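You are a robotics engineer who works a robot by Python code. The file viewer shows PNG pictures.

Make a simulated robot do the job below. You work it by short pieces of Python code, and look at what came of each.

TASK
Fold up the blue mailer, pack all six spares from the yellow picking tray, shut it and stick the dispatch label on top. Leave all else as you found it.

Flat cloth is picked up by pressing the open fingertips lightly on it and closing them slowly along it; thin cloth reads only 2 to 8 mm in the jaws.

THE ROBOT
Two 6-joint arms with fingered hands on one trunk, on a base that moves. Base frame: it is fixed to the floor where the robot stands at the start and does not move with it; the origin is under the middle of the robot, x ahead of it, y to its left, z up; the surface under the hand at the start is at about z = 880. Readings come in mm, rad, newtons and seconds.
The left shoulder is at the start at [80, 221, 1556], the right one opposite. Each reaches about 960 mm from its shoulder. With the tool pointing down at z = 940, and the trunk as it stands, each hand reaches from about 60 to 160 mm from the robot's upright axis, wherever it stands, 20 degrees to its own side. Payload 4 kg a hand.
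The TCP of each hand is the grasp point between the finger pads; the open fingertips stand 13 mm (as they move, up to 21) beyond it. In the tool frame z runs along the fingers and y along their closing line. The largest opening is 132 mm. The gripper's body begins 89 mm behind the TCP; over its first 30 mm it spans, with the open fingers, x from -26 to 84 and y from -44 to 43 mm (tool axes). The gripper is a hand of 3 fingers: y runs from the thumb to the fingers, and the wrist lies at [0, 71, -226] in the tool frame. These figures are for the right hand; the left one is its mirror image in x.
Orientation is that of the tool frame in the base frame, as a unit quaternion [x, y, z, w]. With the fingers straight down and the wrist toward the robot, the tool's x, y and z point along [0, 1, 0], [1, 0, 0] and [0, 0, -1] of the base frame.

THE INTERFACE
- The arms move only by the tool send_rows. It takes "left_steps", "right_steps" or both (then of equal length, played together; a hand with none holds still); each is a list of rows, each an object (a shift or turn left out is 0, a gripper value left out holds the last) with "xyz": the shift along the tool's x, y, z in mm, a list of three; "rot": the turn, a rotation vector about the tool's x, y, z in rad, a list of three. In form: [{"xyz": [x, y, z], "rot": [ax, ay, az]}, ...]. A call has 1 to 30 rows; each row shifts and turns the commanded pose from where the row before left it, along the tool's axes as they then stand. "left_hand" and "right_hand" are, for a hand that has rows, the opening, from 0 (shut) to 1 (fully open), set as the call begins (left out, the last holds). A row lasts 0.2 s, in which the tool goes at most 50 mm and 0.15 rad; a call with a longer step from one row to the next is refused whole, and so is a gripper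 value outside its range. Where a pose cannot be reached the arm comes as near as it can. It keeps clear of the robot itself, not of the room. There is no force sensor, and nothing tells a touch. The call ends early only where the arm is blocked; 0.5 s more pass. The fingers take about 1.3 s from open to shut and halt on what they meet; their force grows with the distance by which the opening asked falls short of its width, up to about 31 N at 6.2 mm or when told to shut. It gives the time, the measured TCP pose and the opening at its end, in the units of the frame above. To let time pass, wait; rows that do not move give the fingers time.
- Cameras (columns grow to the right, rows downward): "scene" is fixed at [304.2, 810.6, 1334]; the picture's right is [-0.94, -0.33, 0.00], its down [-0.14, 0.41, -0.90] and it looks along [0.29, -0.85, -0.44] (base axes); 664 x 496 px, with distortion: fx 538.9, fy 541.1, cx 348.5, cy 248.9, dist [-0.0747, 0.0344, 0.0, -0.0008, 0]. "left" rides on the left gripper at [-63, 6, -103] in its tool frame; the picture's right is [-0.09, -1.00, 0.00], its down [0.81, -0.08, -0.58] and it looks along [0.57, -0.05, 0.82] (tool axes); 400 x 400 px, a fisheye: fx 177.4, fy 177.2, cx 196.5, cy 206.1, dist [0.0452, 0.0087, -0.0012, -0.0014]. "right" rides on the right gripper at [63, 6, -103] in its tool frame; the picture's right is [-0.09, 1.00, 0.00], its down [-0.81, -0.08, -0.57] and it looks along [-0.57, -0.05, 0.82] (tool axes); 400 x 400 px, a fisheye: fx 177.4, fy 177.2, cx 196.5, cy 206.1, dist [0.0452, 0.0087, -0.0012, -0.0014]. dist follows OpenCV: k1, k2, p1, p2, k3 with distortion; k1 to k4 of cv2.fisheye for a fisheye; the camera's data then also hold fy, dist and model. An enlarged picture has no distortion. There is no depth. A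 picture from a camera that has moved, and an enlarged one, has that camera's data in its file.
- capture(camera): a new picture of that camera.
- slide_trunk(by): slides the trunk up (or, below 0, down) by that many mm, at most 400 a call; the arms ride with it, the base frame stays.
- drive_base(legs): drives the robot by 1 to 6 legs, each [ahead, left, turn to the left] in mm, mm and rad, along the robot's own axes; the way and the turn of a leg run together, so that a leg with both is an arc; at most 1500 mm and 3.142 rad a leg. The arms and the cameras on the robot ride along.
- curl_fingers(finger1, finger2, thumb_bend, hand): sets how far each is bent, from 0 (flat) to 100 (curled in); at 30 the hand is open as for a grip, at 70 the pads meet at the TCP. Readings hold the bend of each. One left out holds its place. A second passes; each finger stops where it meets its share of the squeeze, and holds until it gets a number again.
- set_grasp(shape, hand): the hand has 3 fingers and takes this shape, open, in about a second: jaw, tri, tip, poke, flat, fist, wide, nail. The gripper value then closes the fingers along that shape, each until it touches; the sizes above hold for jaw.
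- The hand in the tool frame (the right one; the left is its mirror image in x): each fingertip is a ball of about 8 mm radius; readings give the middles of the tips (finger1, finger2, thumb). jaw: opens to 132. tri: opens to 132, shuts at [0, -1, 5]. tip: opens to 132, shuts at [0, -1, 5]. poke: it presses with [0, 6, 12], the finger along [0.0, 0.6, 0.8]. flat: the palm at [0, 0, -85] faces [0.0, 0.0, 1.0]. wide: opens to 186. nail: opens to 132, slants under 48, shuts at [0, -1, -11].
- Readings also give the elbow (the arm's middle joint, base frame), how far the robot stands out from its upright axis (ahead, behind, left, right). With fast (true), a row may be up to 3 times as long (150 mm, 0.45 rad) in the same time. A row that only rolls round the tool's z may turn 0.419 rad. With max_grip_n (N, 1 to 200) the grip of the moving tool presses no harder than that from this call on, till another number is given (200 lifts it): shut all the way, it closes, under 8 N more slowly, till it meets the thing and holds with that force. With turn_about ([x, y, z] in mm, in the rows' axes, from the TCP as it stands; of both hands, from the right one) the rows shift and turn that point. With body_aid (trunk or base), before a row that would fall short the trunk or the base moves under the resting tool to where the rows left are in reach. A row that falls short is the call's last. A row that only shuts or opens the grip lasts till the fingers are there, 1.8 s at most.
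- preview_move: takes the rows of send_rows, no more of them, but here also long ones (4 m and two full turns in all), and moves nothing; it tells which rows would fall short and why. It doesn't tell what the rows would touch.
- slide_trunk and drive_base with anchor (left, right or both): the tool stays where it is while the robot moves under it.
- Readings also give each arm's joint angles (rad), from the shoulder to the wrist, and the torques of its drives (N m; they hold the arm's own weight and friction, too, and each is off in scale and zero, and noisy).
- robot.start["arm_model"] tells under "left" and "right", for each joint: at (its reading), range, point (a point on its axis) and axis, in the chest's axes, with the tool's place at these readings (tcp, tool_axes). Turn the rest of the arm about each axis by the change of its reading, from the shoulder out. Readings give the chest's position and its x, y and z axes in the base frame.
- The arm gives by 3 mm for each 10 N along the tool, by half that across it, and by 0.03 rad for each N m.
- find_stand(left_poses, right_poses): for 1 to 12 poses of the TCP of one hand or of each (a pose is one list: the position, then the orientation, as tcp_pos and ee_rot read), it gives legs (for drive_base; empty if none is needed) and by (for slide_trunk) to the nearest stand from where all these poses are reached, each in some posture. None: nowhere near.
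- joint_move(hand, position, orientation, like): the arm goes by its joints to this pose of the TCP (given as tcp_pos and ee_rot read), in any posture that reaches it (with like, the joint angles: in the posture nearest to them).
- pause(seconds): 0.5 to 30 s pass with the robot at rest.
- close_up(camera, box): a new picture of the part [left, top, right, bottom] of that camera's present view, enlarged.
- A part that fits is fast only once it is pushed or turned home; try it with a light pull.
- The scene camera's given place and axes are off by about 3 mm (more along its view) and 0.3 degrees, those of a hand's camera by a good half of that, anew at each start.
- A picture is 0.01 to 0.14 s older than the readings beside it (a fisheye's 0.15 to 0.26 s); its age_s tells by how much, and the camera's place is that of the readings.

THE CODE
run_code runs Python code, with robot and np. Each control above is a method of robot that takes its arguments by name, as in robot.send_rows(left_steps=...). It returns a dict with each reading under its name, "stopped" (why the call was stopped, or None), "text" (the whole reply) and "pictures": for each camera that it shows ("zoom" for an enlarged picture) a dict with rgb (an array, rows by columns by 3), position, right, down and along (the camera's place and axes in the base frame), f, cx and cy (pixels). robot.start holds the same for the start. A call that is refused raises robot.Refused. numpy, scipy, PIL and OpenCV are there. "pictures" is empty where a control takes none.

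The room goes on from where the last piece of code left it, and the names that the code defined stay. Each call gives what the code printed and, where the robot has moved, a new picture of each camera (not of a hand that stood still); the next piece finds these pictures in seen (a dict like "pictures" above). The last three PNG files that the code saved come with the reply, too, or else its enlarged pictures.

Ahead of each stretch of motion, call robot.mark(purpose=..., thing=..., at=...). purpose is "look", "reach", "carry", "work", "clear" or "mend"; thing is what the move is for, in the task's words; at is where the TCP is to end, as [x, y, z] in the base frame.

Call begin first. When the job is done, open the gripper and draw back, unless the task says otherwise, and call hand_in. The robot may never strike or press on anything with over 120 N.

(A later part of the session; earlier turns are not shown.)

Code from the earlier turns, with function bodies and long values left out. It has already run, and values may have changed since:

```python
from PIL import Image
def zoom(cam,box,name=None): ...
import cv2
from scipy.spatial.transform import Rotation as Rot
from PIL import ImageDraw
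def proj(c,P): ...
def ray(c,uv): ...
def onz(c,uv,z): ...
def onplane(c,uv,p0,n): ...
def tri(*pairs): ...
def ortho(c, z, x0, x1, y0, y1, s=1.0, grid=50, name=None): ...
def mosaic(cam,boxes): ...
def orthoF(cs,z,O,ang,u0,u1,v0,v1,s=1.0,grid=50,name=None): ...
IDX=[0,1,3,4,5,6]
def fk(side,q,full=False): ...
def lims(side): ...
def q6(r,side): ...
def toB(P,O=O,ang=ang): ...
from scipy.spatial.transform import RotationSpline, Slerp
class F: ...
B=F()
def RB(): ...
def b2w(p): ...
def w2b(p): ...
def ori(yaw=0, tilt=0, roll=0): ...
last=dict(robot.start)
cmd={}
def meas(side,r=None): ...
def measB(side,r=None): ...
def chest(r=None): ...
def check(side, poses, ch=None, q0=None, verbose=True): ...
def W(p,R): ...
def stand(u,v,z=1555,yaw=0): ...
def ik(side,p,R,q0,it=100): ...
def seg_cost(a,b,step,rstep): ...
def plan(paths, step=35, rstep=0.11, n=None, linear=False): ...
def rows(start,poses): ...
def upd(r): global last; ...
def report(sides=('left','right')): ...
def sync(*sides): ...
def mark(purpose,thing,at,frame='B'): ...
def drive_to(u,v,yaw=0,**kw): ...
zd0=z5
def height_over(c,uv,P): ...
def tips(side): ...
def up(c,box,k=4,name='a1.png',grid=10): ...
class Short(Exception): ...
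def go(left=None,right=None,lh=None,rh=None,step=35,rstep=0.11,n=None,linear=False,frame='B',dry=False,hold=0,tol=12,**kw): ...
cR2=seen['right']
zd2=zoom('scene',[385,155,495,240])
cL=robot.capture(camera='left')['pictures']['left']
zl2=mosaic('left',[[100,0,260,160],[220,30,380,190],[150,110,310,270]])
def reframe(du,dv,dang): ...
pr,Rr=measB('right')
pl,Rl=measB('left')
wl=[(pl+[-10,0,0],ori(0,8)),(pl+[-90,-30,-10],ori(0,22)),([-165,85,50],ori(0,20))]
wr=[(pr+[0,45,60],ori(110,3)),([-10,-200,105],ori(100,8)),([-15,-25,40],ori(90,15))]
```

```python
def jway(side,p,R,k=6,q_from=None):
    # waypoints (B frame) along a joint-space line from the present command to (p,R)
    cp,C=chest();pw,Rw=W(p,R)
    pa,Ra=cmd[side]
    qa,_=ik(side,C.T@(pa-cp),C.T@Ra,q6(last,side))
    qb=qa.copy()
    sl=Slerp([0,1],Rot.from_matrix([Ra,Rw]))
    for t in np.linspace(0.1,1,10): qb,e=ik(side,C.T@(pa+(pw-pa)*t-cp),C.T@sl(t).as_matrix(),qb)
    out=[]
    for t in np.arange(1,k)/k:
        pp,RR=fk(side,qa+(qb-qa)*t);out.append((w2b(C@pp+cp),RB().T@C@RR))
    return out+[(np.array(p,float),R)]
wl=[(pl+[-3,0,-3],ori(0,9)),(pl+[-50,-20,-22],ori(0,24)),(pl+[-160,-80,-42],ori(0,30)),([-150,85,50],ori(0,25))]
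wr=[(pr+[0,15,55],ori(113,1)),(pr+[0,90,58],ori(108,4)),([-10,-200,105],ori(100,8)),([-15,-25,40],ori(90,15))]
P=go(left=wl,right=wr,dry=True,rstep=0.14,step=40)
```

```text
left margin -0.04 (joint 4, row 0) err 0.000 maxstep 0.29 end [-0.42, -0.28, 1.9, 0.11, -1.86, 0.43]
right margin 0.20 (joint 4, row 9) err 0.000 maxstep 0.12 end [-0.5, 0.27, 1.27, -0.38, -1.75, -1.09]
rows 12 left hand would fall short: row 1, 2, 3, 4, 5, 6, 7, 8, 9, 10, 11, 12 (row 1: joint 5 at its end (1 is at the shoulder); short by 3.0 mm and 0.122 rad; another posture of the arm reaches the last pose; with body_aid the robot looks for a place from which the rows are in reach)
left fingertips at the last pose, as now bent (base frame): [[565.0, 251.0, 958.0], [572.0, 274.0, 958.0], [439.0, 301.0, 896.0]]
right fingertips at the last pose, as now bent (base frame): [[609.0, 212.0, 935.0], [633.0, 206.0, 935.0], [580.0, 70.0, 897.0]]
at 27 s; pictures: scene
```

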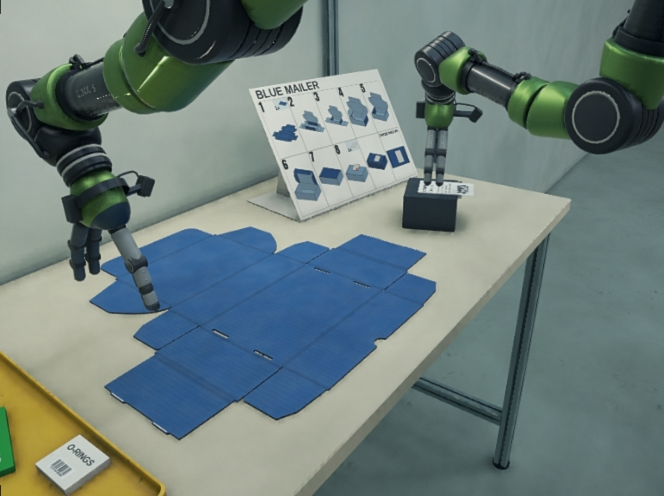

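```python
wl=jway('left',[-150,85,50],ori(0,25),k=12)
for p,R in wl: print(p,np.degrees(np.arccos(-R[2,2])).round(1))
P=go(left=wl,right=wr,dry=True,rstep=0.14,step=40)
```

```text
[115.1 197.4  82.6] 2.3
[103.2 178.4  62.2] 4.6
[ 87.7 160.5  44.9] 6.9
[ 69.  144.1  30.7] 9.1
[ 47.3 129.3  19.9] 11.2
[ 23.1 116.4  12.7] 13.4
[ -3.1 105.6   9.2] 15.4
[-31.   97.    9.6] 17.4
[-60.2  90.7  13.8] 19.4
[-90.   86.6  21.9] 21.3
[-120.1   84.8   34. ] 23.2
[-150.   85.   50.] 25.0
left margin 0.06 (joint 4, row 0) err 0.000 maxstep 0.15 end [-0.42, -0.28, 1.9, 0.11, -1.86, 0.43]
right margin 0.20 (joint 4, row 8) err 0.000 maxstep 0.12 end [-0.5, 0.27, 1.27, -0.38, -1.75, -1.09]
rows 11 every row is in reach
left fingertips at the last pose, as now bent (base frame): [[565.0, 251.0, 958.0], [572.0, 274.0, 958.0], [439.0, 301.0, 896.0]]
right fingertips at the last pose, as now bent (base frame): [[609.0, 212.0, 934.0], [633.0, 206.0, 935.0], [580.0, 70.0, 897.0]]
at 27 s; pictures: scene
```

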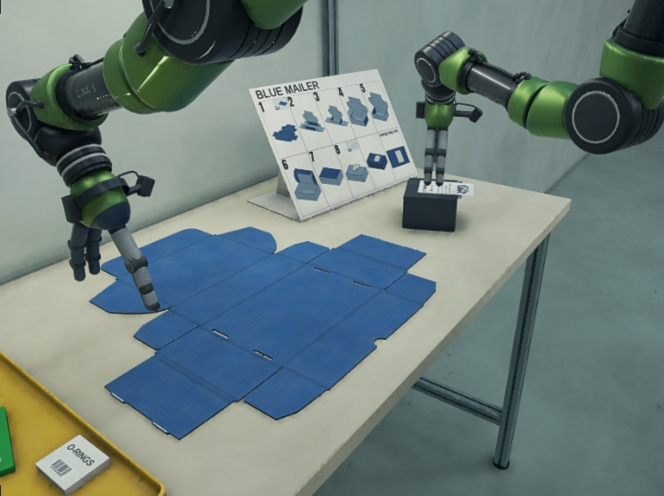

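```python
wl=[(pl+[-3,-8,-22],ori(0,4)),(pl+[-12,-22,-38],ori(0,13)),(pl+[-55,-50,-46],ori(0,28)),([-50,115,55],ori(0,32)),([-150,85,50],ori(0,25))]
P=go(left=wl,right=wr,dry=True,rstep=0.14,step=40)
for (p,R),(p2,R2) in zip(P['left'],P['right']): print(w2b(p),w2b(p2))
```

```text
left margin 0.06 (joint 4, row 0) err 0.000 maxstep 0.27 end [-0.42, -0.28, 1.9, 0.11, -1.86, 0.43]
right margin 0.20 (joint 4, row 8) err 0.000 maxstep 0.12 end [-0.5, 0.27, 1.27, -0.38, -1.75, -1.09]
rows 11 every row is in reach
left fingertips at the last pose, as now bent (base frame): [[565.0, 251.0, 958.0], [572.0, 274.0, 958.0], [439.0, 301.0, 896.0]]
right fingertips at the last pose, as now bent (base frame): [[609.0, 212.0, 934.0], [633.0, 206.0, 935.0], [580.0, 70.0, 897.0]]
[119.2 206.9  78.1] [  -0.6 -407.   120.9]
[111.6 196.1  67.5] [  -0.6 -367.4  122.1]
[ 95.5 183.8  62.8] [  -2.  -328.   121.2]
[ 72.7 170.4  59.9] [  -4.5 -288.4  117.9]
[ 46.5 156.5  58.3] [  -7.2 -249.1  112.8]
[ 15.5 141.1  57.1] [  -9.5 -210.3  106.7]
[-18.  126.4  56.1] [ -11.2 -172.3   99.3]
[-51.4 114.6  54.9] [ -12.5 -134.8   88.4]
[-84.2 104.7  53.4] [-13.6 -97.7  74.5]
[-117.1   94.8   51.8] [-14.5 -61.1  58.2]
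[-150.   85.   50.] [-15. -25.  40.]
at 27 s; pictures: scene
```

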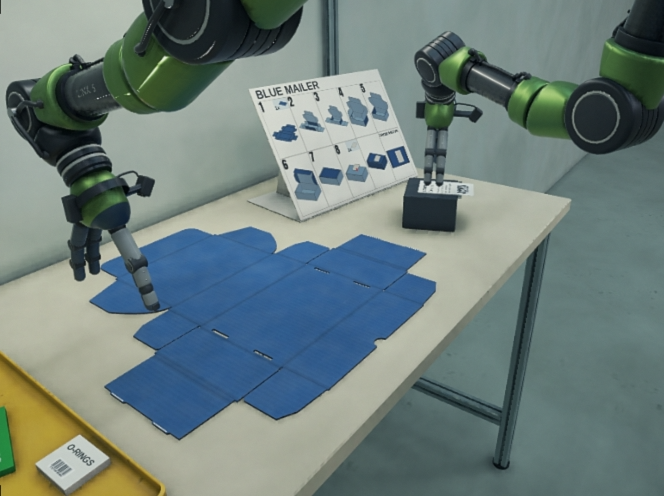

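```python
r=go(left=wl,right=wr,rstep=0.14,step=40,lh=0.25,rh=0.0,max_grip_n=200)
print(last['left_fingertips'],last['right_fingertips']);print(tips('left'),tips('right'))
print(last['left_joint torques'],last['right_joint torques'])
def zoomat(cam,pB,half,name=None,c=None):
    c=c or robot.capture(camera=cam)['pictures'][cam]
    u,v=proj(c,b2w(pB))[0];h,w=c['rgb'].shape[:2];hy=half*h/w
    u=np.clip(u,half,w-half);v=np.clip(v,hy,h-hy)
    return zoom(cam,[int(u-half),int(v-hy),int(u+half),int(v+hy)],name)
z1=zoomat('scene',measB('left')[0]+[-10,0,20],55,'a1.png')
z2=zoomat('left',measB('left')[0],50,'a2.png')
```

```text
left margin 0.06 (joint 4, row 0) err 0.000 maxstep 0.27 end [-0.42, -0.28, 1.9, 0.11, -1.86, 0.43]
right margin 0.20 (joint 4, row 8) err 0.000 maxstep 0.12 end [-0.5, 0.27, 1.27, -0.38, -1.75, -1.09]
rows 11
  left B [-153.2   86.    50.8] err [-3.2  1.   0.8] rot [-0.1  0.  -0.1] grip 32.3 bend [65.0, 65.0, 48.0] t 30.4
  right B [-15.9 -24.   40.4] err [-0.9  1.   0.4] rot [-0.1 -0.2  0.2] grip 40.0 bend [57.0, 58.0, 58.0] t 30.4
[[-12.4, 23.9, -10.6], [11.7, 24.3, -10.3], [0.0, -24.1, -12.8]] [[11.4, 28.9, 6.5], [-12.0, 28.8, 4.9], [0.2, -30.3, 4.2]]
[[-136.    73.7   70.5]
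 [-135.5   97.7   70.4]
 [-180.4   86.1   52.2]] [[-27.4   5.5  41.5]
 [ -4.    5.1  43.1]
 [-15.9 -52.2  28.6]]
[-2.58, 4.01, -2.6, 8.27, 0.32, -0.12, 0.31] [-0.01, 10.92, -1.29, 10.1, -0.03, -0.16, -0.03]
at 31 s; pictures: scene, right, left, a1.png, a2.png
```

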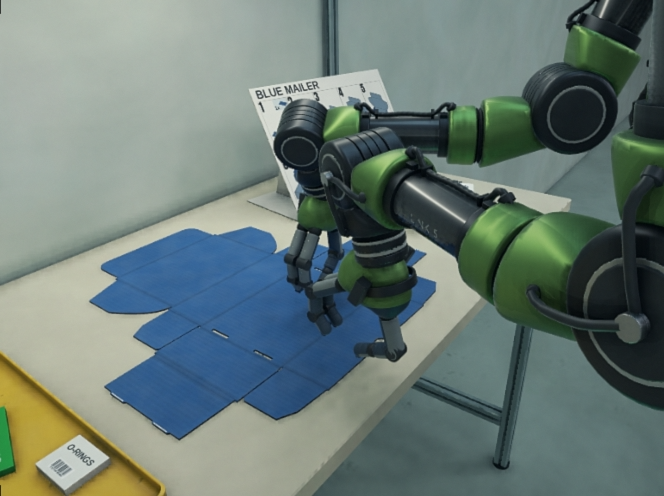

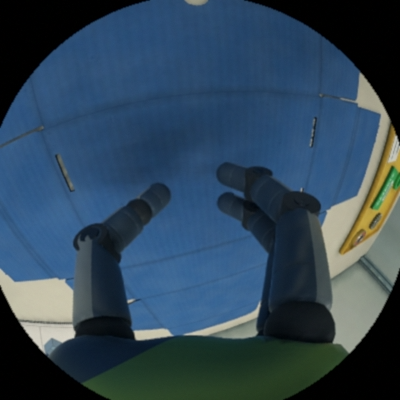

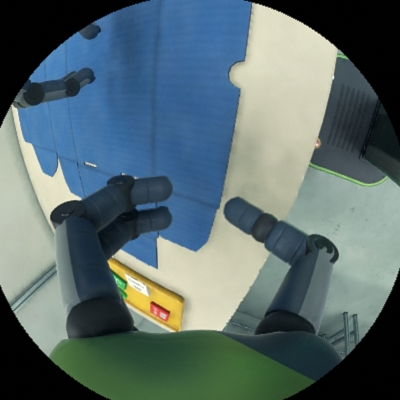

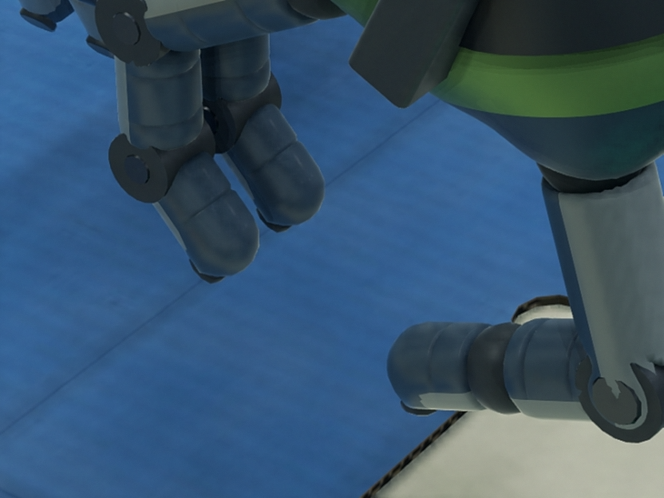

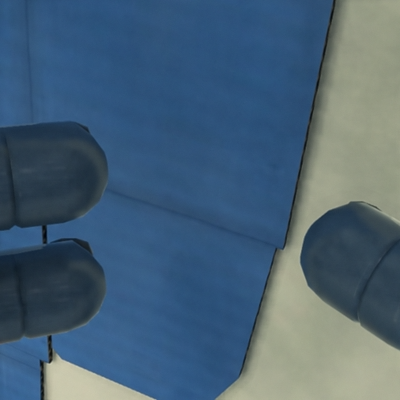

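```python
r=upd(robot.capture(camera='scene'));report();print(last['right_fingertips'],last['left_fingertips'])
def intool(side,c,uv,x=0):
    p,R=meas(side);P=onplane(c,uv,p+R[:,0]*x,R[:,0]);return (P-p)@R
z3=zoomat('scene',tips('left')[2]+[-15,0,0],30,'a1.png')
z4=zoomat('scene',tips('left')[1]+[0,0,15],30,'a2.png')
print('thumb tip, ball joint, knuckle, base',intool('left',z1,[[428,365],[490,368],[625,400],[595,180]]))
print('knuckle disc',intool('left',z1,[[617,402]],10))
print('finger tip',intool('left',z1,[[222,240]],12),intool('left',z1,[[137,168],[120,25]],21))
def toolortho(side,c,x,name,s=6,box=(-90,90,-110,25)):
    p,R=meas(side)
    ys=np.arange(box[0],box[1],1/s);zs=np.arange(box[2],box[3],1/s)
    Zz,Y=np.meshgrid(zs,ys,indexing='ij')
    P=p+np.stack([np.full(Y.size,x),Y.ravel(),Zz.ravel()],-1)@R.T
    uv=proj(c,P).reshape(*Y.shape,2).astype(np.float32)
    I=Image.fromarray(cv2.remap(c['rgb'],uv[...,0],uv[...,1],cv2.INTER_CUBIC));d=ImageDraw.Draw(I,'RGBA')
    for y in range(int(box[0]/10)*10,box[1],10): d.line([((y-box[0])*s,0),((y-box[0])*s,I.height)],fill=(255,0,0,60));d.text(((y-box[0])*s+2,2),str(y),fill='red')
    for z in range(int(box[2]/10)*10,box[3],10): d.line([(0,(z-box[2])*s),(I.width,(z-box[2])*s)],fill=(255,0,0,60));d.text((2,(z-box[2])*s),str(z),fill='red')
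    I.save(name)
z5=zoomat('scene',measB('left')[0]+[-25,0,30],70)
toolortho('left',z5,0,'a3.png')
```

```text
left B [-153.2   86.    50.8] err [-3.2  1.   0.8] rot [-0.1  0.  -0.1] grip 32.3 bend [65.0, 65.0, 48.0] t 30.4
  right B [-15.9 -24.   40.4] err [-0.9  1.   0.4] rot [-0.1 -0.2  0.2] grip 40.0 bend [57.0, 58.0, 58.0] t 30.4
[[11.4, 28.9, 6.5], [-12.0, 28.8, 4.9], [0.2, -30.3, 4.2]] [[-12.4, 23.9, -10.6], [11.7, 24.3, -10.3], [0.0, -24.1, -12.8]]
thumb tip, ball joint, knuckle, base [[ -0.  -29.5 -15.9]
 [ -0.  -40.8 -27.6]
 [  0.  -67.  -46.4]
 [  0.  -38.9 -86.2]]
knuckle disc [[ 10.  -67.5 -54.9]]
finger tip [[ 12.   18.6 -15.5]] [[ 21.   39.  -24.6]
 [ 21.   55.7 -53.1]]
at 32 s; pictures: a1.png, a2.png, a3.png
```

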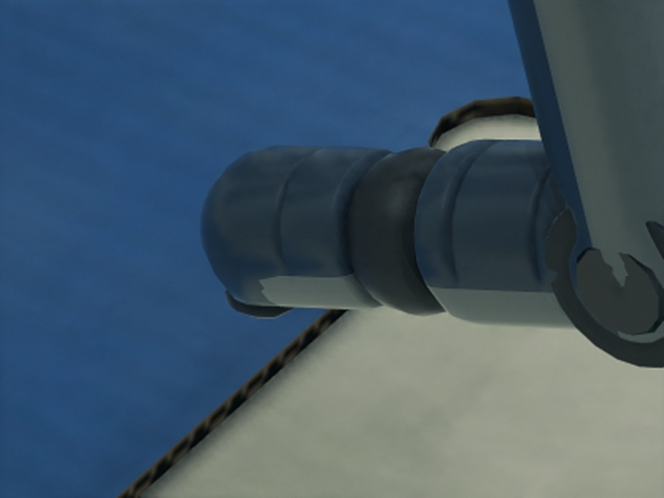

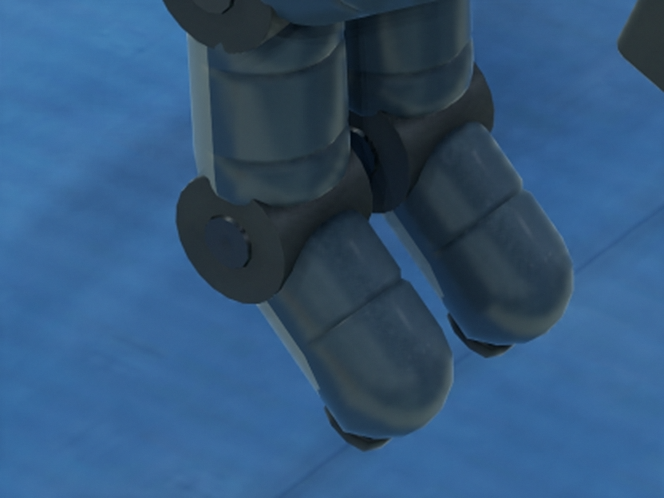

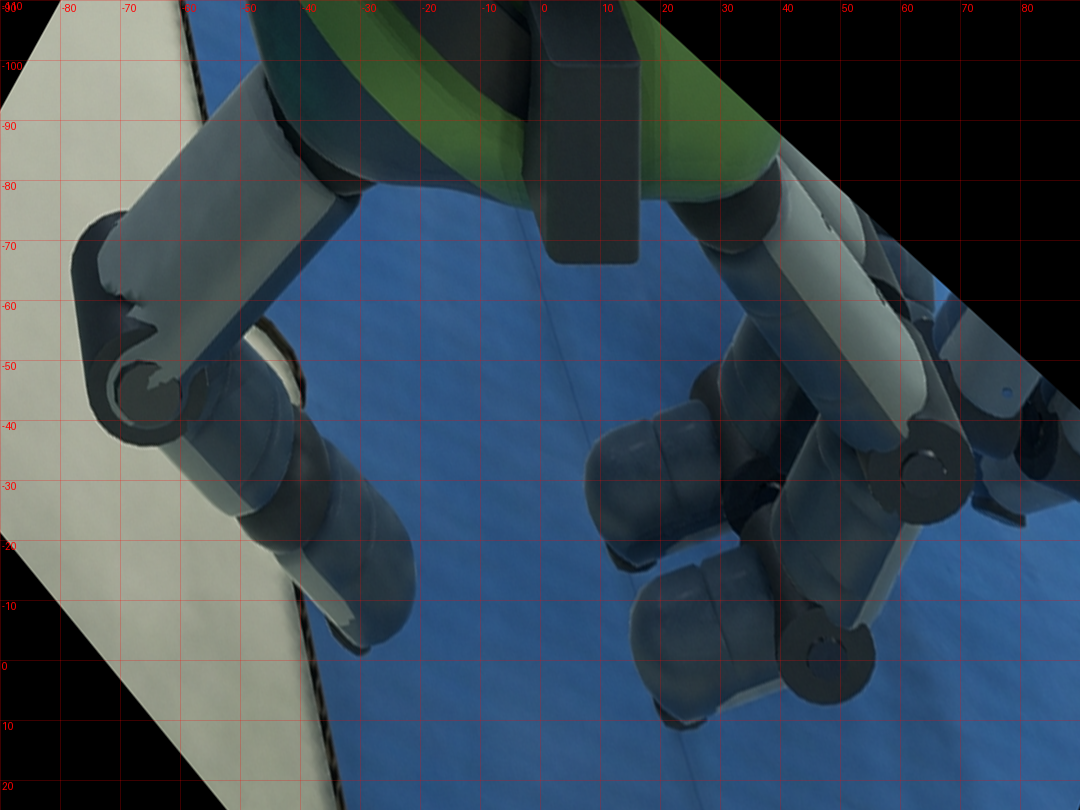

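```python
TH=np.array([0,-24.1,-12.8])
def at(P,R,tip,step=None):
    x=(np.asarray(P,float)-R@np.asarray(tip,float),R)
    return x+((step,) if step else ())
def force(side,t0,r=None):
    # rough outside force on the TCP (B frame) from the change of the drive torques
    r=r or last
    pp,RR,pts,axs=fk(side,q6(r,side),True)
    J=np.cross(axs,pp-pts)/1000
    dt=(np.array(r[side+'_joint torques'])-np.array(t0))[IDX]
    w=np.array([.3,.3,.5,1.5,1.5,1.5])
    f=-np.linalg.lstsq(J*w[:,None],dt*w,rcond=None)[0]
    return RB().T@chest()[1]@f
T0={s:last[s+'_joint torques'] for s in ('left','right')}
mark('work','blue mailer: hold the base, lift the front wall',[-15,-25,11])
r=go(right=[([-15,-25,22],ori(90,15),15),([-15,-25,12],ori(90,15),6)],left=[at([-176,85,30],ori(0,28),TH),at([-174,85,17],ori(0,28),TH)],hold=1)
print(tips('left'),tips('right'),last['right_fingertips']);print(force('left',T0['left']),force('right',T0['right']))
z3=zoomat('scene',tips('left')[2]+[5,0,0],30,'a1.png')
z2=zoomat('left',tips('left')[2],40,'a2.png')
```

```text
left margin 0.24 (joint 4, row 0) err 0.000 maxstep 0.04 end [-0.43, -0.28, 1.8, 0.09, -1.71, 0.42]
right margin 0.31 (joint 4, row 0) err 0.000 maxstep 0.03 end [-0.49, 0.29, 1.16, -0.38, -1.66, -1.06]
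rows 4
  left B [-149.2   85.3   17.8] err [-2.5  0.3  0.8] rot [-0.2  0.2 -0. ] grip 32.3 bend [65.0, 65.0, 48.0] t 32.8
  right B [-18.8 -21.5  16.3] err [-3.8  3.5  4.3] rot [-0.1 -0.3  0.2] grip 0.0 bend [73.0, 73.0, 72.0] t 32.8
[[-133.    73.    38.4]
 [-132.5   97.1   38.2]
 [-176.5   85.4   17.9]] [[-30.6 -18.5  12.6]
 [ -6.8 -19.2  13.4]
 [-18.4 -21.1  14.9]] [[11.9, 2.0, 4.3], [-11.9, 1.4, 3.4], [-0.3, 0.0, 1.4]]
[-0.5  0.1  1.6] [-0.4  1.1  5.4]
at 33 s; pictures: scene, right, left, a1.png, a2.png
```

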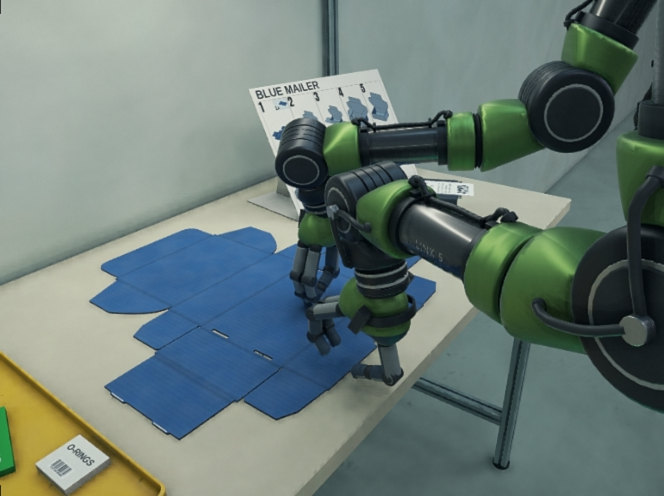

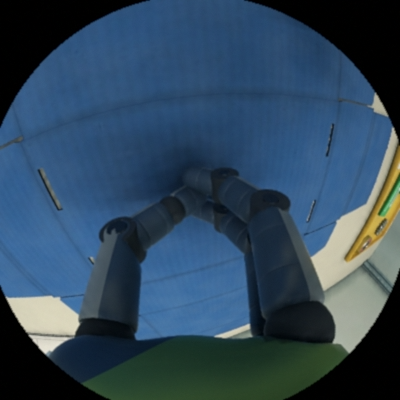

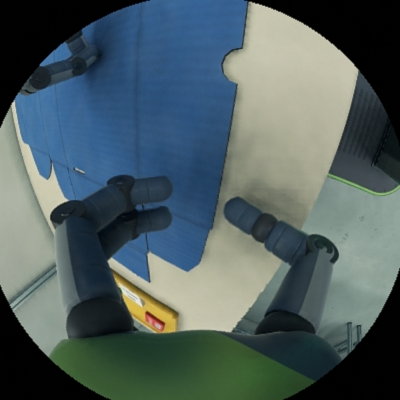

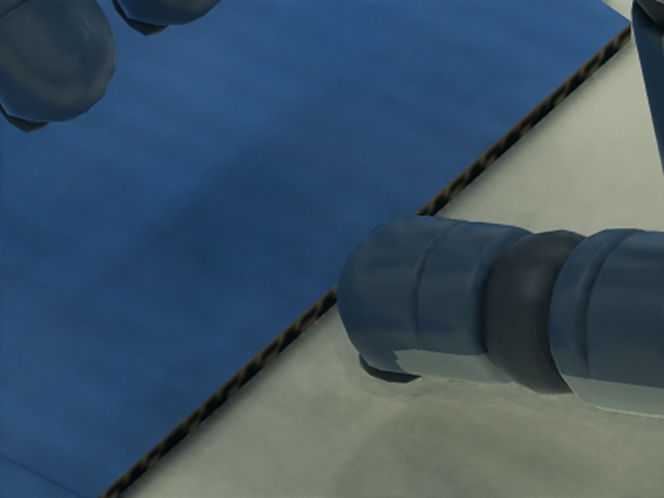

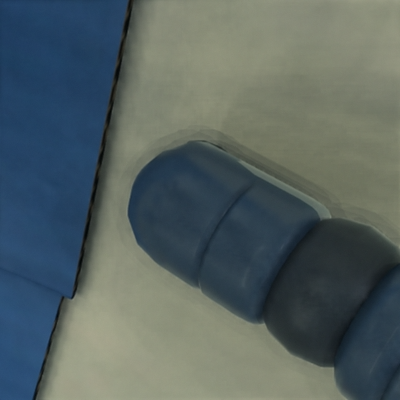

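```python
print(w2b(onz(z2,[[128,10],[76,290]],884.5)),w2b(onz(z3,[[110,487],[620,30]],884.5)))
print(w2b(tri((z2,[64,297]),(z2,[64,297.5]))[0]) if 0 else '')
T0['left']=last['left_joint torques']
r=go(left=[at([-171,85,10],ori(0,28),TH,5),at([-157,85,10],ori(0,28),TH,4)],linear=True,hold=1)
print(tips('left'),last['left_fingertips']);print(force('left',T0['left']))
z3=zoomat('scene',tips('left')[2]+[5,0,0],30,'a1.png')
z2=zoomat('left',tips('left')[2],40,'a2.png')
```

```text
[[-159.2   67.1    4.5]
 [-159.6  120.2    4.5]] [[-164.9  120.2    4.5]
 [-164.6   13.5    4.5]]

left margin 0.31 (joint 4, row 0) err 0.000 maxstep 0.01 end [-0.41, -0.24, 1.74, 0.08, -1.7, 0.4]
rows 7
  left B [-134.1   87.4   12. ] err [-4.4  2.4  2. ] rot [ 0.   0.3 -0.1] grip 33.3 bend [65.0, 65.0, 48.0] t 37.4
[[-117.8   75.    32.5]
 [-117.3   99.1   32.4]
 [-162.7   87.2   10.8]] [[-12.4, 23.9, -10.6], [11.7, 24.3, -10.3], [-0.3, -25.9, -12.2]]
[-4.2  0.2  2.4]
at 38 s; pictures: scene, left, a1.png, a2.png
```

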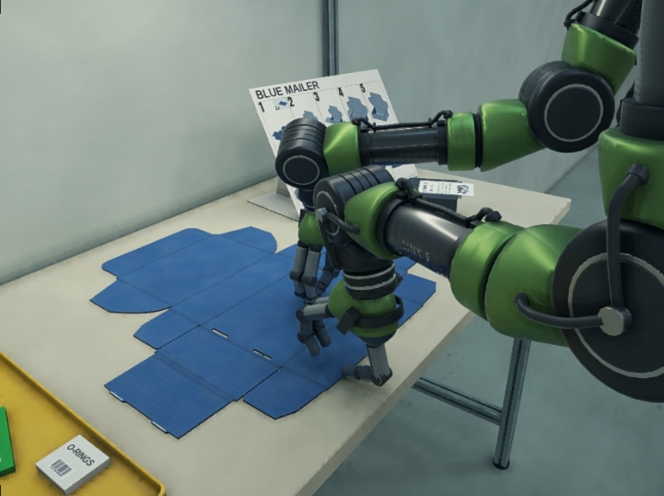

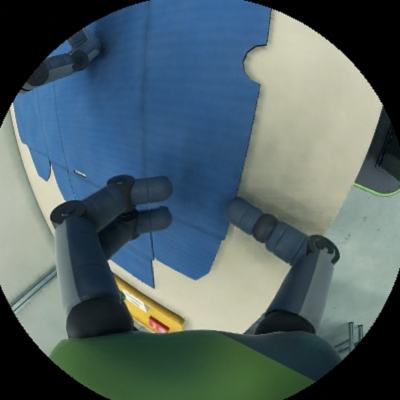

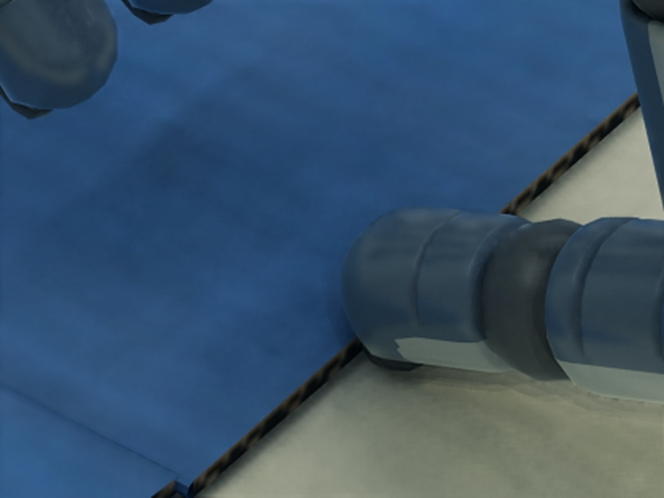

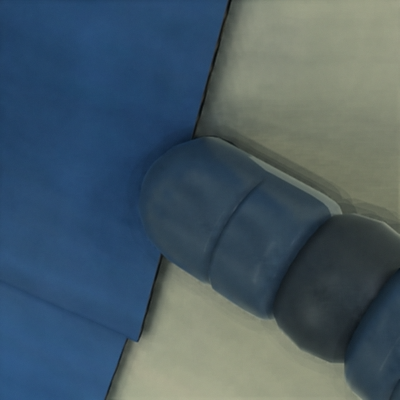

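```python
def edge_arc(th,push,hu=-81,Rr=78.5):
    t=np.radians(th)
    return np.array([hu-Rr*np.cos(t)-3.3+push*np.cos(t),3+Rr*np.sin(t)+8-push*np.sin(t)])
w=[]
for th in (0,3,8,14,20,26):
    u,z=edge_arc(th,7.5);w.append(at([u,85,z],ori(0,28),TH,6))
r=go(left=w)
print(tips('left'),last['left_fingertips']);print(force('left',T0['left']))
z3=zoomat('scene',tips('left')[2]+[5,0,0],60,'a1.png')
```

```text
left margin 0.21 (joint 4, row 5) err 0.000 maxstep 0.02 end [-0.4, -0.23, 1.83, 0.08, -1.8, 0.4]
rows 6
  left B [-125.2   87.6   43.2] err [-4.4  2.6  1.1] rot [ 0.1 -0.  -0.1] grip 32.6 bend [65.0, 65.0, 48.0] t 41.6
[[-109.1   75.1   63.8]
 [-108.6   99.2   63.7]
 [-153.8   87.3   41.8]] [[-12.4, 23.9, -10.6], [11.7, 24.3, -10.3], [-0.3, -25.9, -12.2]]
[ 0.1 -0.5 -2. ]
at 42 s; pictures: scene, left, a1.png
```

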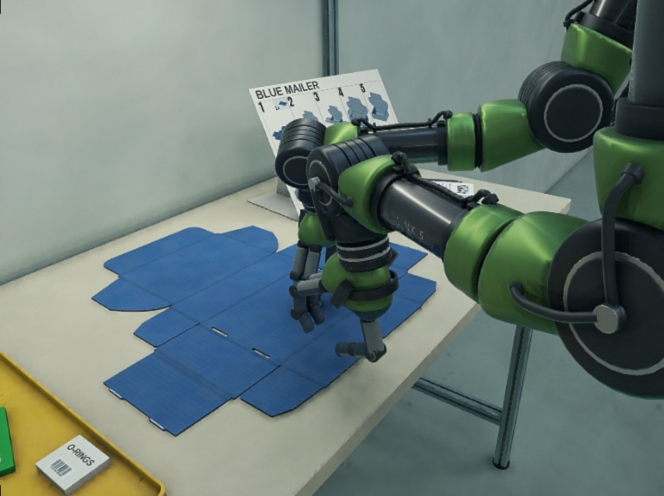

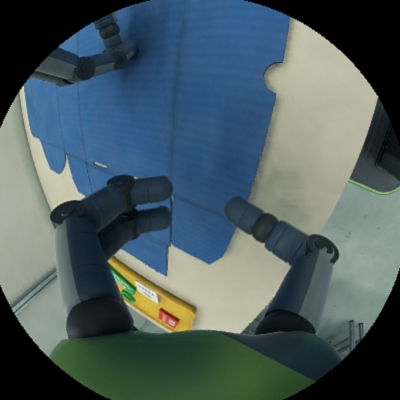

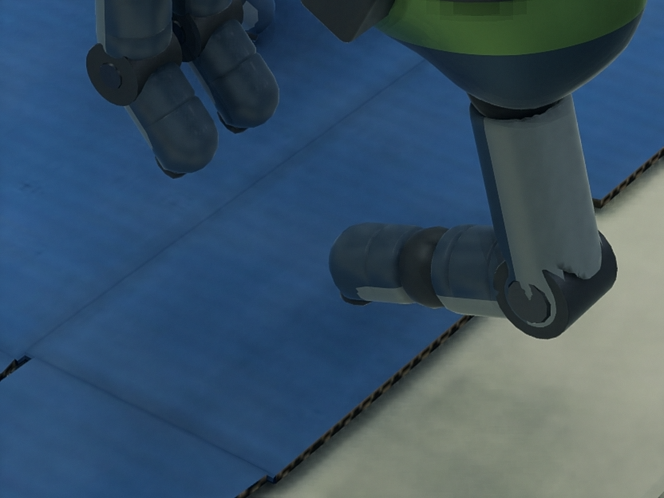

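```python
print('edge at contact',w2b(onz(z2,[[229,2],[137,340]],884)))
cL=seen['left'];cS=seen['scene']
z2b=zoom('left',[200,40,320,280])
orthoF([cL],884,B.O[:2],B.ang,-200,100,-120,240,3,grid=20,name='a1.png')
z6=zoomat('left',tips('left')[1],25,'a2.png')
z7=zoomat('scene',tips('left')[1],18,'a3.png')
```

```text
edge at contact [[-159.7   61.9    4. ]
 [-159.1  122.1    4. ]]
at 42 s; pictures: a1.png, a2.png, a3.png
```

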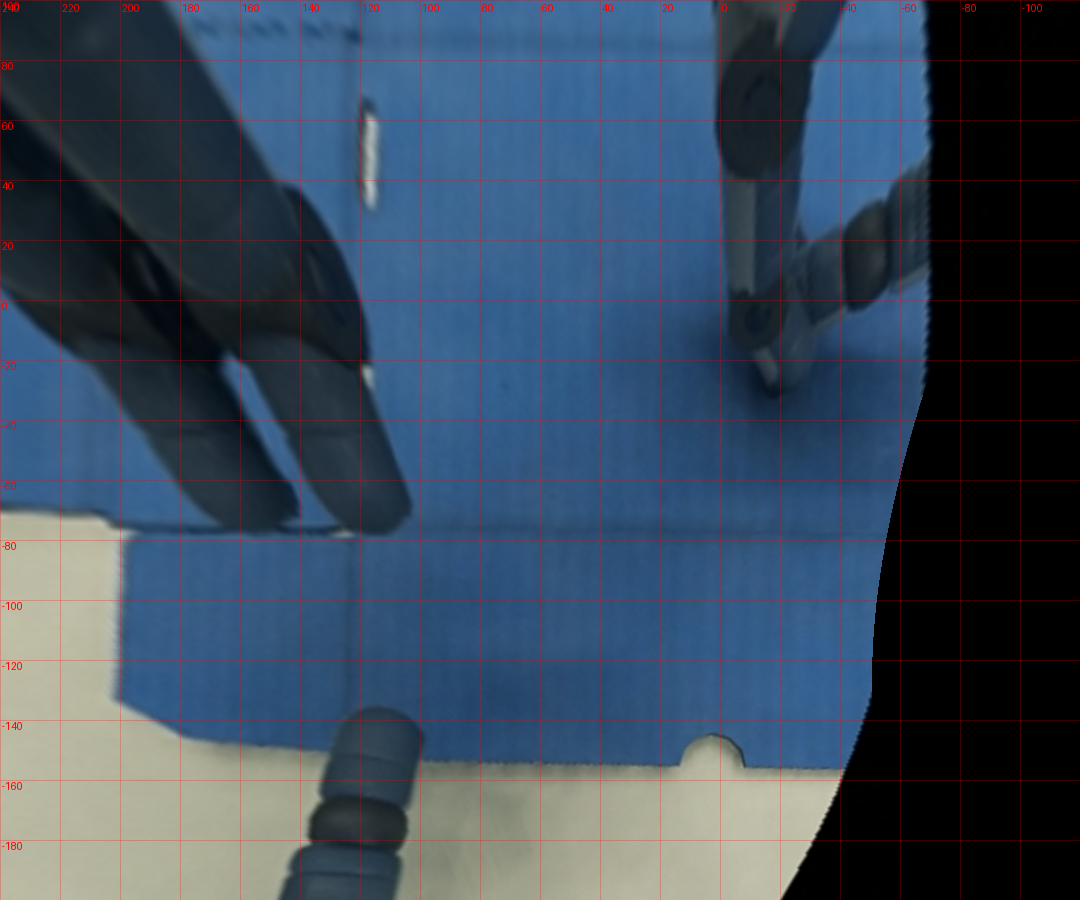

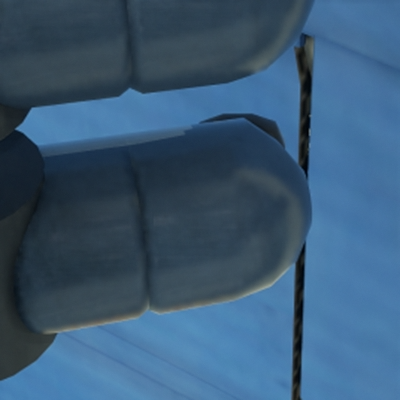

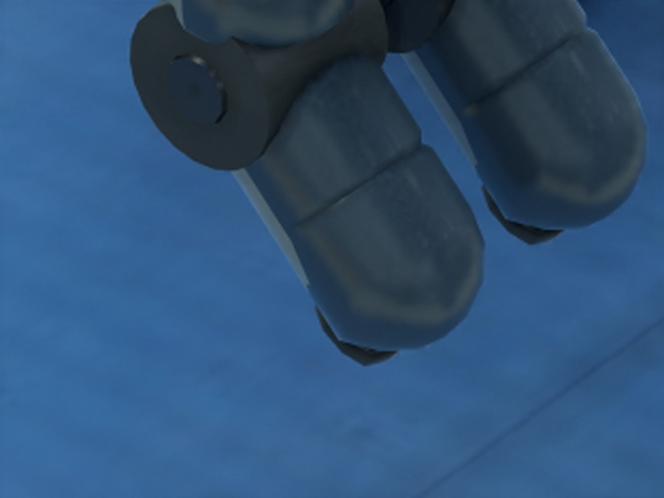

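```python
print(last['right_fingertips']);report()
reframe(4,-1.5,-1.3)
mark('mend','blue mailer: hold the base more firmly',[0,-10,10])
pr,Rr=measB('right')
r=go(right=[(pr+[0,0,14],ori(90,12))],left=[at([-166,75,36],ori(0,28),TH)],step=20)
r=go(right=[([0,-10,30],ori(90,0))],left=[at([-172,65,20],ori(0,28),TH)],step=8,rh=0.5,n=5)
print(last['right_fingertips'],last['right_grip_width'])
T0={s:last[s+'_joint torques'] for s in ('left','right')}
```

```text
[[12.2, 0.1, 2.9], [-12.3, -0.2, 3.0], [0.6, 1.8, 0.2]]
  left B [-125.2   87.6   43.2] err [-4.4  2.6  1.1] rot [ 0.1 -0.  -0.1] grip 32.6 bend [65.0, 65.0, 48.0] t 41.6
  right B [-17.5 -22.2  14.7] err [-2.5  2.8  2.7] rot [-0.2 -0.2  0.1] grip 0.0 bend [74.0, 74.0, 74.0] t 41.6
left margin 0.23 (joint 4, row 0) err 0.000 maxstep 0.00 end [-0.44, -0.25, 1.83, 0.08, -1.77, 0.41]
right margin 0.26 (joint 4, row 0) err 0.000 maxstep 0.00 end [-0.52, 0.29, 1.2, -0.42, -1.75, -1.04]
rows 1
  left B [-141.7   78.8   36.7] err [-3.   3.8  0.7] rot [ 0.   0.1 -0.1] grip 32.6 bend [65.0, 65.0, 48.0] t 42.6
  right B [-22.5 -18.2  29.4] err [-1.5  3.   0.7] rot [-0.2 -0.1  0.2] grip 0.0 bend [74.0, 74.0, 74.0] t 42.6
left margin 0.25 (joint 4, row 0) err 0.000 maxstep 0.01 end [-0.48, -0.25, 1.78, 0.09, -1.72, 0.45]
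right margin 0.22 (joint 4, row 4) err 0.000 maxstep 0.08 end [-0.6, 0.48, 0.89, -0.56, -1.79, -0.95]
rows 5
  left B [-146.4   69.1   20.9] err [-1.7  4.1  0.9] rot [ 0.1  0.2 -0.1] grip 32.6 bend [65.0, 65.0, 48.0] t 44.7
  right B [-2.7 -7.5 30.4] err [-2.7  2.5  0.4] rot [ 0.  -0.2  0.3] grip 65.5 bend [50.0, 50.0, 50.0] t 44.7
[[12.3, 40.7, 5.3], [-12.9, 41.0, 5.5], [-0.4, -41.9, 3.9]] 65.5
at 45 s; pictures: scene, right, left
```

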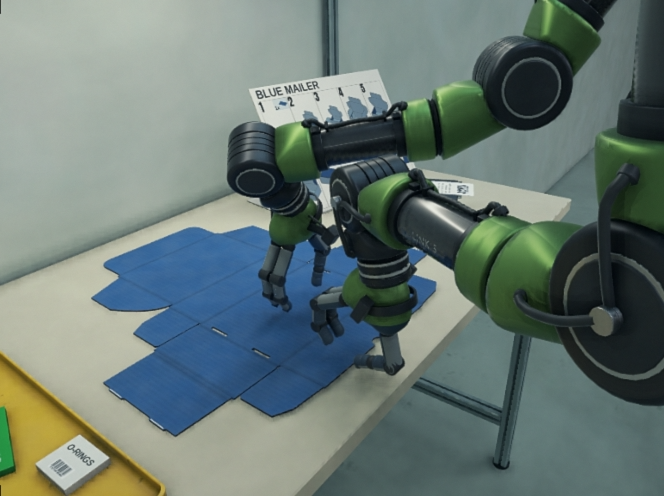

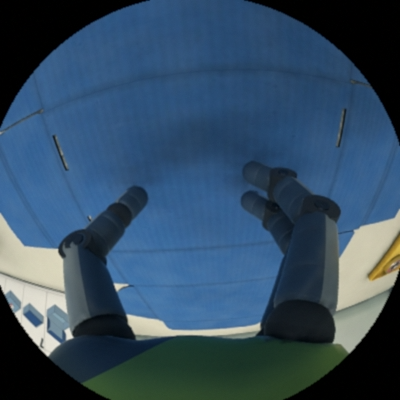

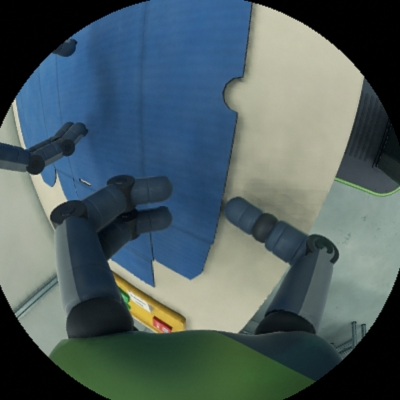

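```python
sync()
TH=np.array(last['left_fingertips'][2]);print(TH)
mark('work','blue mailer: lift the front wall',[-130,67,12])
r=go(right=[([-2.7,-7.5,18],ori(90,0),8),([-2.7,-7.5,8.5],ori(90,0),5)],left=[at([-170,67,14],ori(0,28),TH),at([-168,67,9.5],ori(0,28),TH)],hold=1)
print(tips('right'),force('right',T0['right']));print(tips('left'),force('left',T0['left']))
cL=robot.capture(camera='left')['pictures']['left']
z2=zoomat('left',tips('left')[2],40,'a2.png',cL)
```

```text
[ -0.3 -25.9 -12.2]
left margin 0.29 (joint 4, row 0) err 0.000 maxstep 0.01 end [-0.47, -0.23, 1.74, 0.09, -1.7, 0.43]
right margin 0.23 (joint 4, row 0) err 0.000 maxstep 0.04 end [-0.6, 0.5, 0.78, -0.55, -1.72, -0.9]
rows 5
  left B [-139.5   66.5   10.8] err [-0.1 -0.8 -0.1] rot [ 0.   0.1 -0.1] grip 32.6 bend [65.0, 65.0, 48.0] t 47.5
  right B [-1.5 -7.8 17.2] err [ 1.2 -0.3  8.7] rot [ 0.1  0.  -0.3] grip 65.3 bend [50.0, 50.0, 50.0] t 47.5
[[-13.7  32.1  12.7]
 [  9.9  32.4  12.3]
 [ -1.3 -49.7  13.2]] [-2.  -2.2 22.4]
[[-123.4   54.1   31.4]
 [-122.8   78.2   31.3]
 [-168.1   66.3    9.4]] [-0.4 -0.   0.6]
at 48 s; pictures: scene, right, left, a2.png
```

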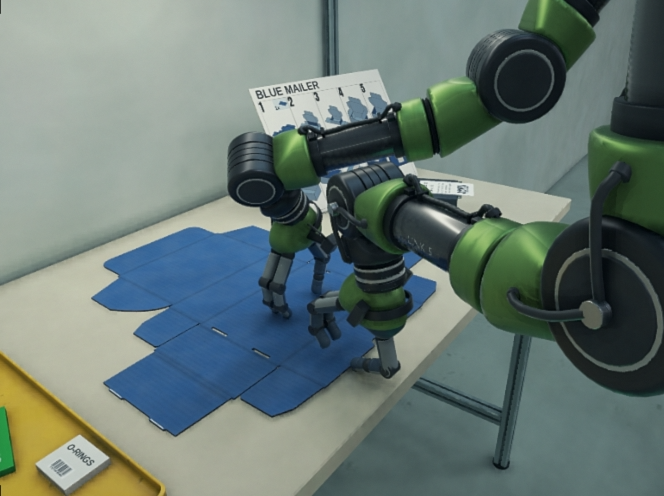

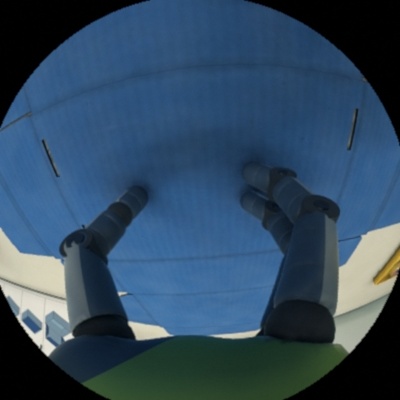

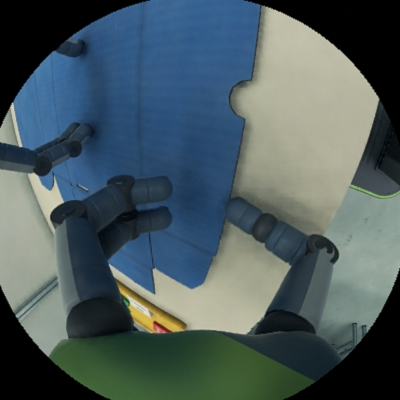

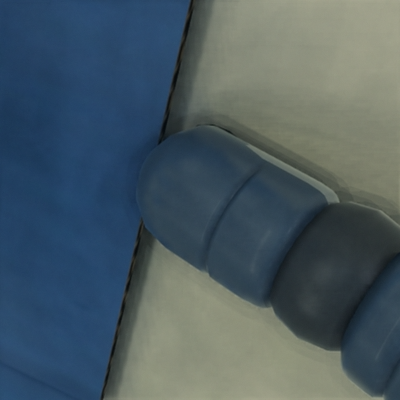

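```python
z3=zoomat('scene',tips('left')[2]+[5,10,0],28,'a1.png')
z4=zoomat('scene',[-120,170,0],45,'a2.png')
print('edge',w2b(onz(z2,[[188,3],[103,396]],883)))
```

```text
edge [[-160.2   41.6    3. ]
 [-161.3  118.2    3. ]]
at 48 s; pictures: a1.png, a2.png
```

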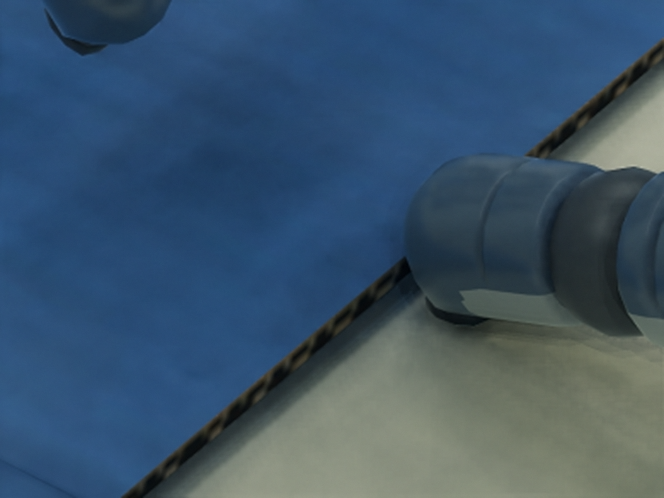

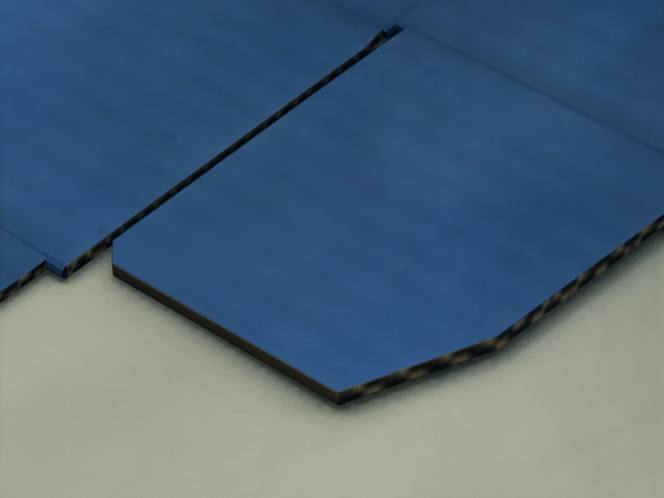

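```python
r=go(left=[at([-167,67,7],ori(0,28),TH,4),at([-155,67,7],ori(0,28),TH,4)],linear=True,hold=1)
print(tips('left'),last['left_fingertips']);print(force('left',T0['left']));report()
z3=zoomat('scene',tips('left')[2]+[5,0,0],28,'a1.png')
z2=zoomat('left',tips('left')[2],40,'a2.png')
```

```text
left margin 0.31 (joint 4, row 3) err 0.000 maxstep 0.01 end [-0.44, -0.2, 1.7, 0.08, -1.7, 0.41]
rows 5
  left B [-133.8   65.1   10.2] err [-7.4 -2.2  1.8] rot [-0.   0.7 -0.3] grip 34.7 bend [65.0, 65.0, 48.0] t 49.1
[[-117.5   52.6   30.6]
 [-116.9   76.7   30.5]
 [-163.4   65.7    9.3]] [[-12.4, 23.9, -10.6], [11.7, 24.3, -10.3], [0.4, -26.7, -12.8]]
[-12.8  -0.    8.5]
  left B [-133.8   65.1   10.2] err [-7.4 -2.2  1.8] rot [-0.   0.7 -0.3] grip 34.7 bend [65.0, 65.0, 48.0] t 49.1
  right B [-1.4 -6.4 16.5] err [1.3 1.1 8. ] rot [ 0.4 -0.2 -0.4] grip 68.6 bend [50.0, 48.0, 50.0] t 49.1
at 49 s; pictures: scene, right, left, a1.png, a2.png
```

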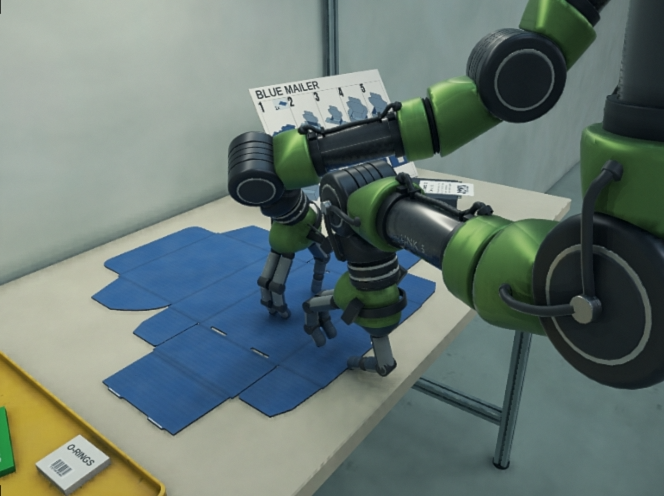

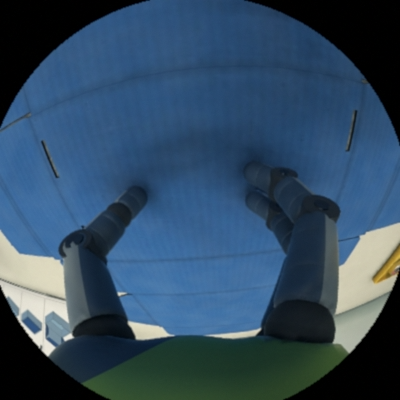

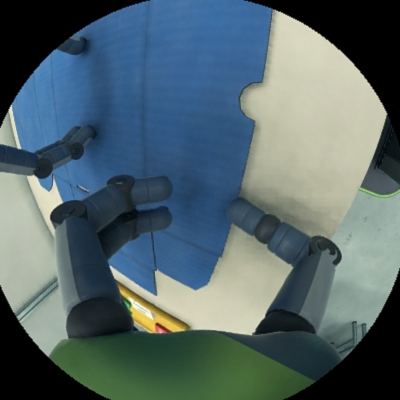

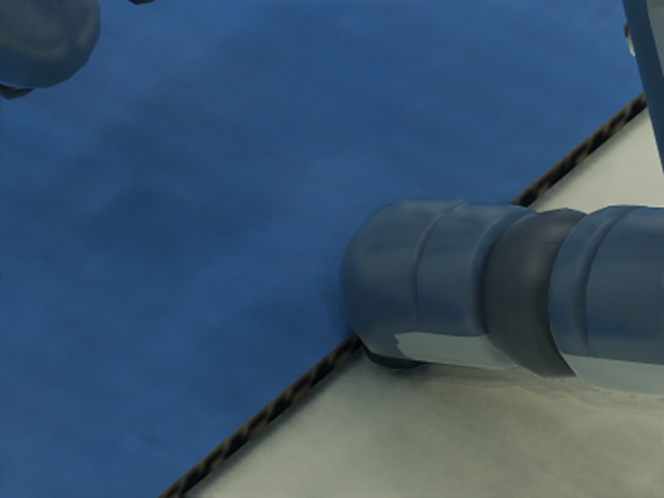

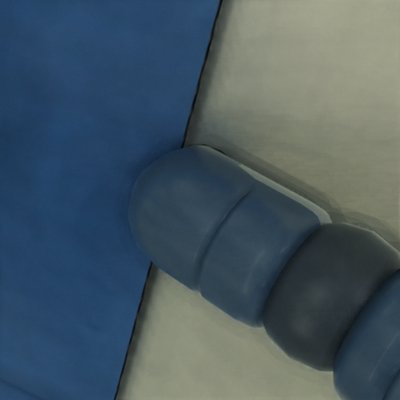

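```python
def segdist(a0,a1,b0,b1):
    t=np.linspace(0,1,25)[:,None];A=a0+(a1-a0)*t;Bq=b0+(b1-b0)*t
    return np.linalg.norm(A[:,None]-Bq[None],axis=2).min()
def body(side,p,R):
    # capsules of the arm (world): forearm, wrist, flange, palm, camera
    cp,C=chest();q,e=ik(side,C.T@(p-cp),C.T@R,q6(last,side))
    pp,RR,pts,axs=fk(side,q,True);pts=pts@C.T+cp;ax=axs@C.T
    wc=p+R@[0,71,-226];palm=p+R@[0,0,-122];sx=1 if side=='right' else -1
    return {'fore':(pts[2],wc,42),'wrist':(wc-ax[4]*30,wc+ax[4]*30,48),'flange':(wc,p+R@[0,12,-155],38),'palm':(palm,palm,46),'cam':(p+R@[sx*45,6,-115],p+R@[sx*72,6,-112],18),'fing':(p+R@[0,40,-85],p+R@[0,30,-20],24),'thumb':(p+R@[0,-40,-85],p+R@[0,-35,-10],14)}
def gap(pl,pr):
    a=body('left',*pl);b=body('right',*pr)
    return min((round(segdist(x[0],x[1],y[0],y[1])-x[2]-y[2]),k,m) for k,x in a.items() for m,y in b.items())
print('now',gap(meas('left'),meas('right')))
def tip_arc(th,push):
    t=np.radians(th)
    return np.array([-81-79*np.cos(t)-3.4+push*np.cos(t),2+79*np.sin(t)+7.3-push*np.sin(t)])
w=[]
for th,yw,tl in ((2,0,28),(6,0,28.5),(12,0,29),(20,0,30),(30,-5,32),(40,-14,34),(50,-24,35)):
    u,z=tip_arc(th,7.5);w.append(at([u,67,z],ori(yw,tl),TH,7))
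    print(th,gap(W(*w[-1][:2]),meas('right')))
P=go(left=w,dry=True)
```

```text
now (15, 'wrist', 'fore')
2 (13, 'wrist', 'fore')
6 (12, 'wrist', 'fore')
12 (9, 'wrist', 'fore')
20 (7, 'wrist', 'fore')
30 (8, 'wrist', 'fore')
40 (10, 'wrist', 'fore')
50 (10, 'wrist', 'fore')
left margin 0.26 (joint 4, row 9) err 0.000 maxstep 0.11 end [-0.39, -0.22, 1.88, -0.0, -1.75, -0.07]
rows 10 every row is in reach
left fingertips at the last pose, as now bent (base frame): [[545.0, 219.0, 972.0], [561.0, 236.0, 972.0], [521.0, 256.0, 943.0]]
at 49 s; pictures: scene
```

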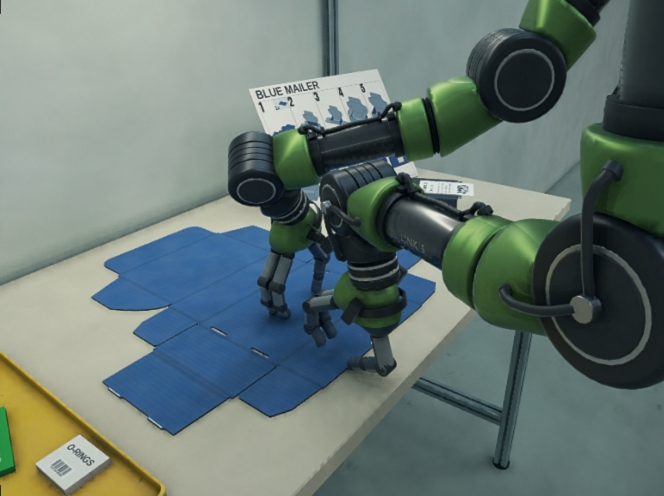

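```python
r=go(left=w)
print(tips('left'),last['left_fingertips']);print(force('left',T0['left']));report()
z3=zoomat('scene',tips('left')[2]+[5,0,-20],70,'a1.png')
```

```text
left margin 0.26 (joint 4, row 9) err 0.000 maxstep 0.11 end [-0.39, -0.22, 1.88, -0.0, -1.75, -0.07]
rows 10
  left B [-105.3   54.3   68.8] err [-0.8 -1.5 -0.1] rot [0.  0.  0.2] grip 32.5 bend [65.0, 65.0, 48.0] t 52.1
[[ -98.    37.5   91.2]
 [ -87.8   59.4   91.2]
 [-129.7   65.5   64.4]] [[-12.4, 23.9, -10.6], [11.7, 24.3, -10.3], [0.3, -24.5, -11.8]]
[-0.9  0.2  0.7]
  left B [-105.3   54.3   68.8] err [-0.8 -1.5 -0.1] rot [0.  0.  0.2] grip 32.5 bend [65.0, 65.0, 48.0] t 52.1
  right B [ 0.4 -6.  16.3] err [3.1 1.5 7.8] rot [ 0.1 -0.2 -0.2] grip 56.2 bend [54.0, 52.0, 53.0] t 52.1
at 52 s; pictures: scene, right, left, a1.png
```

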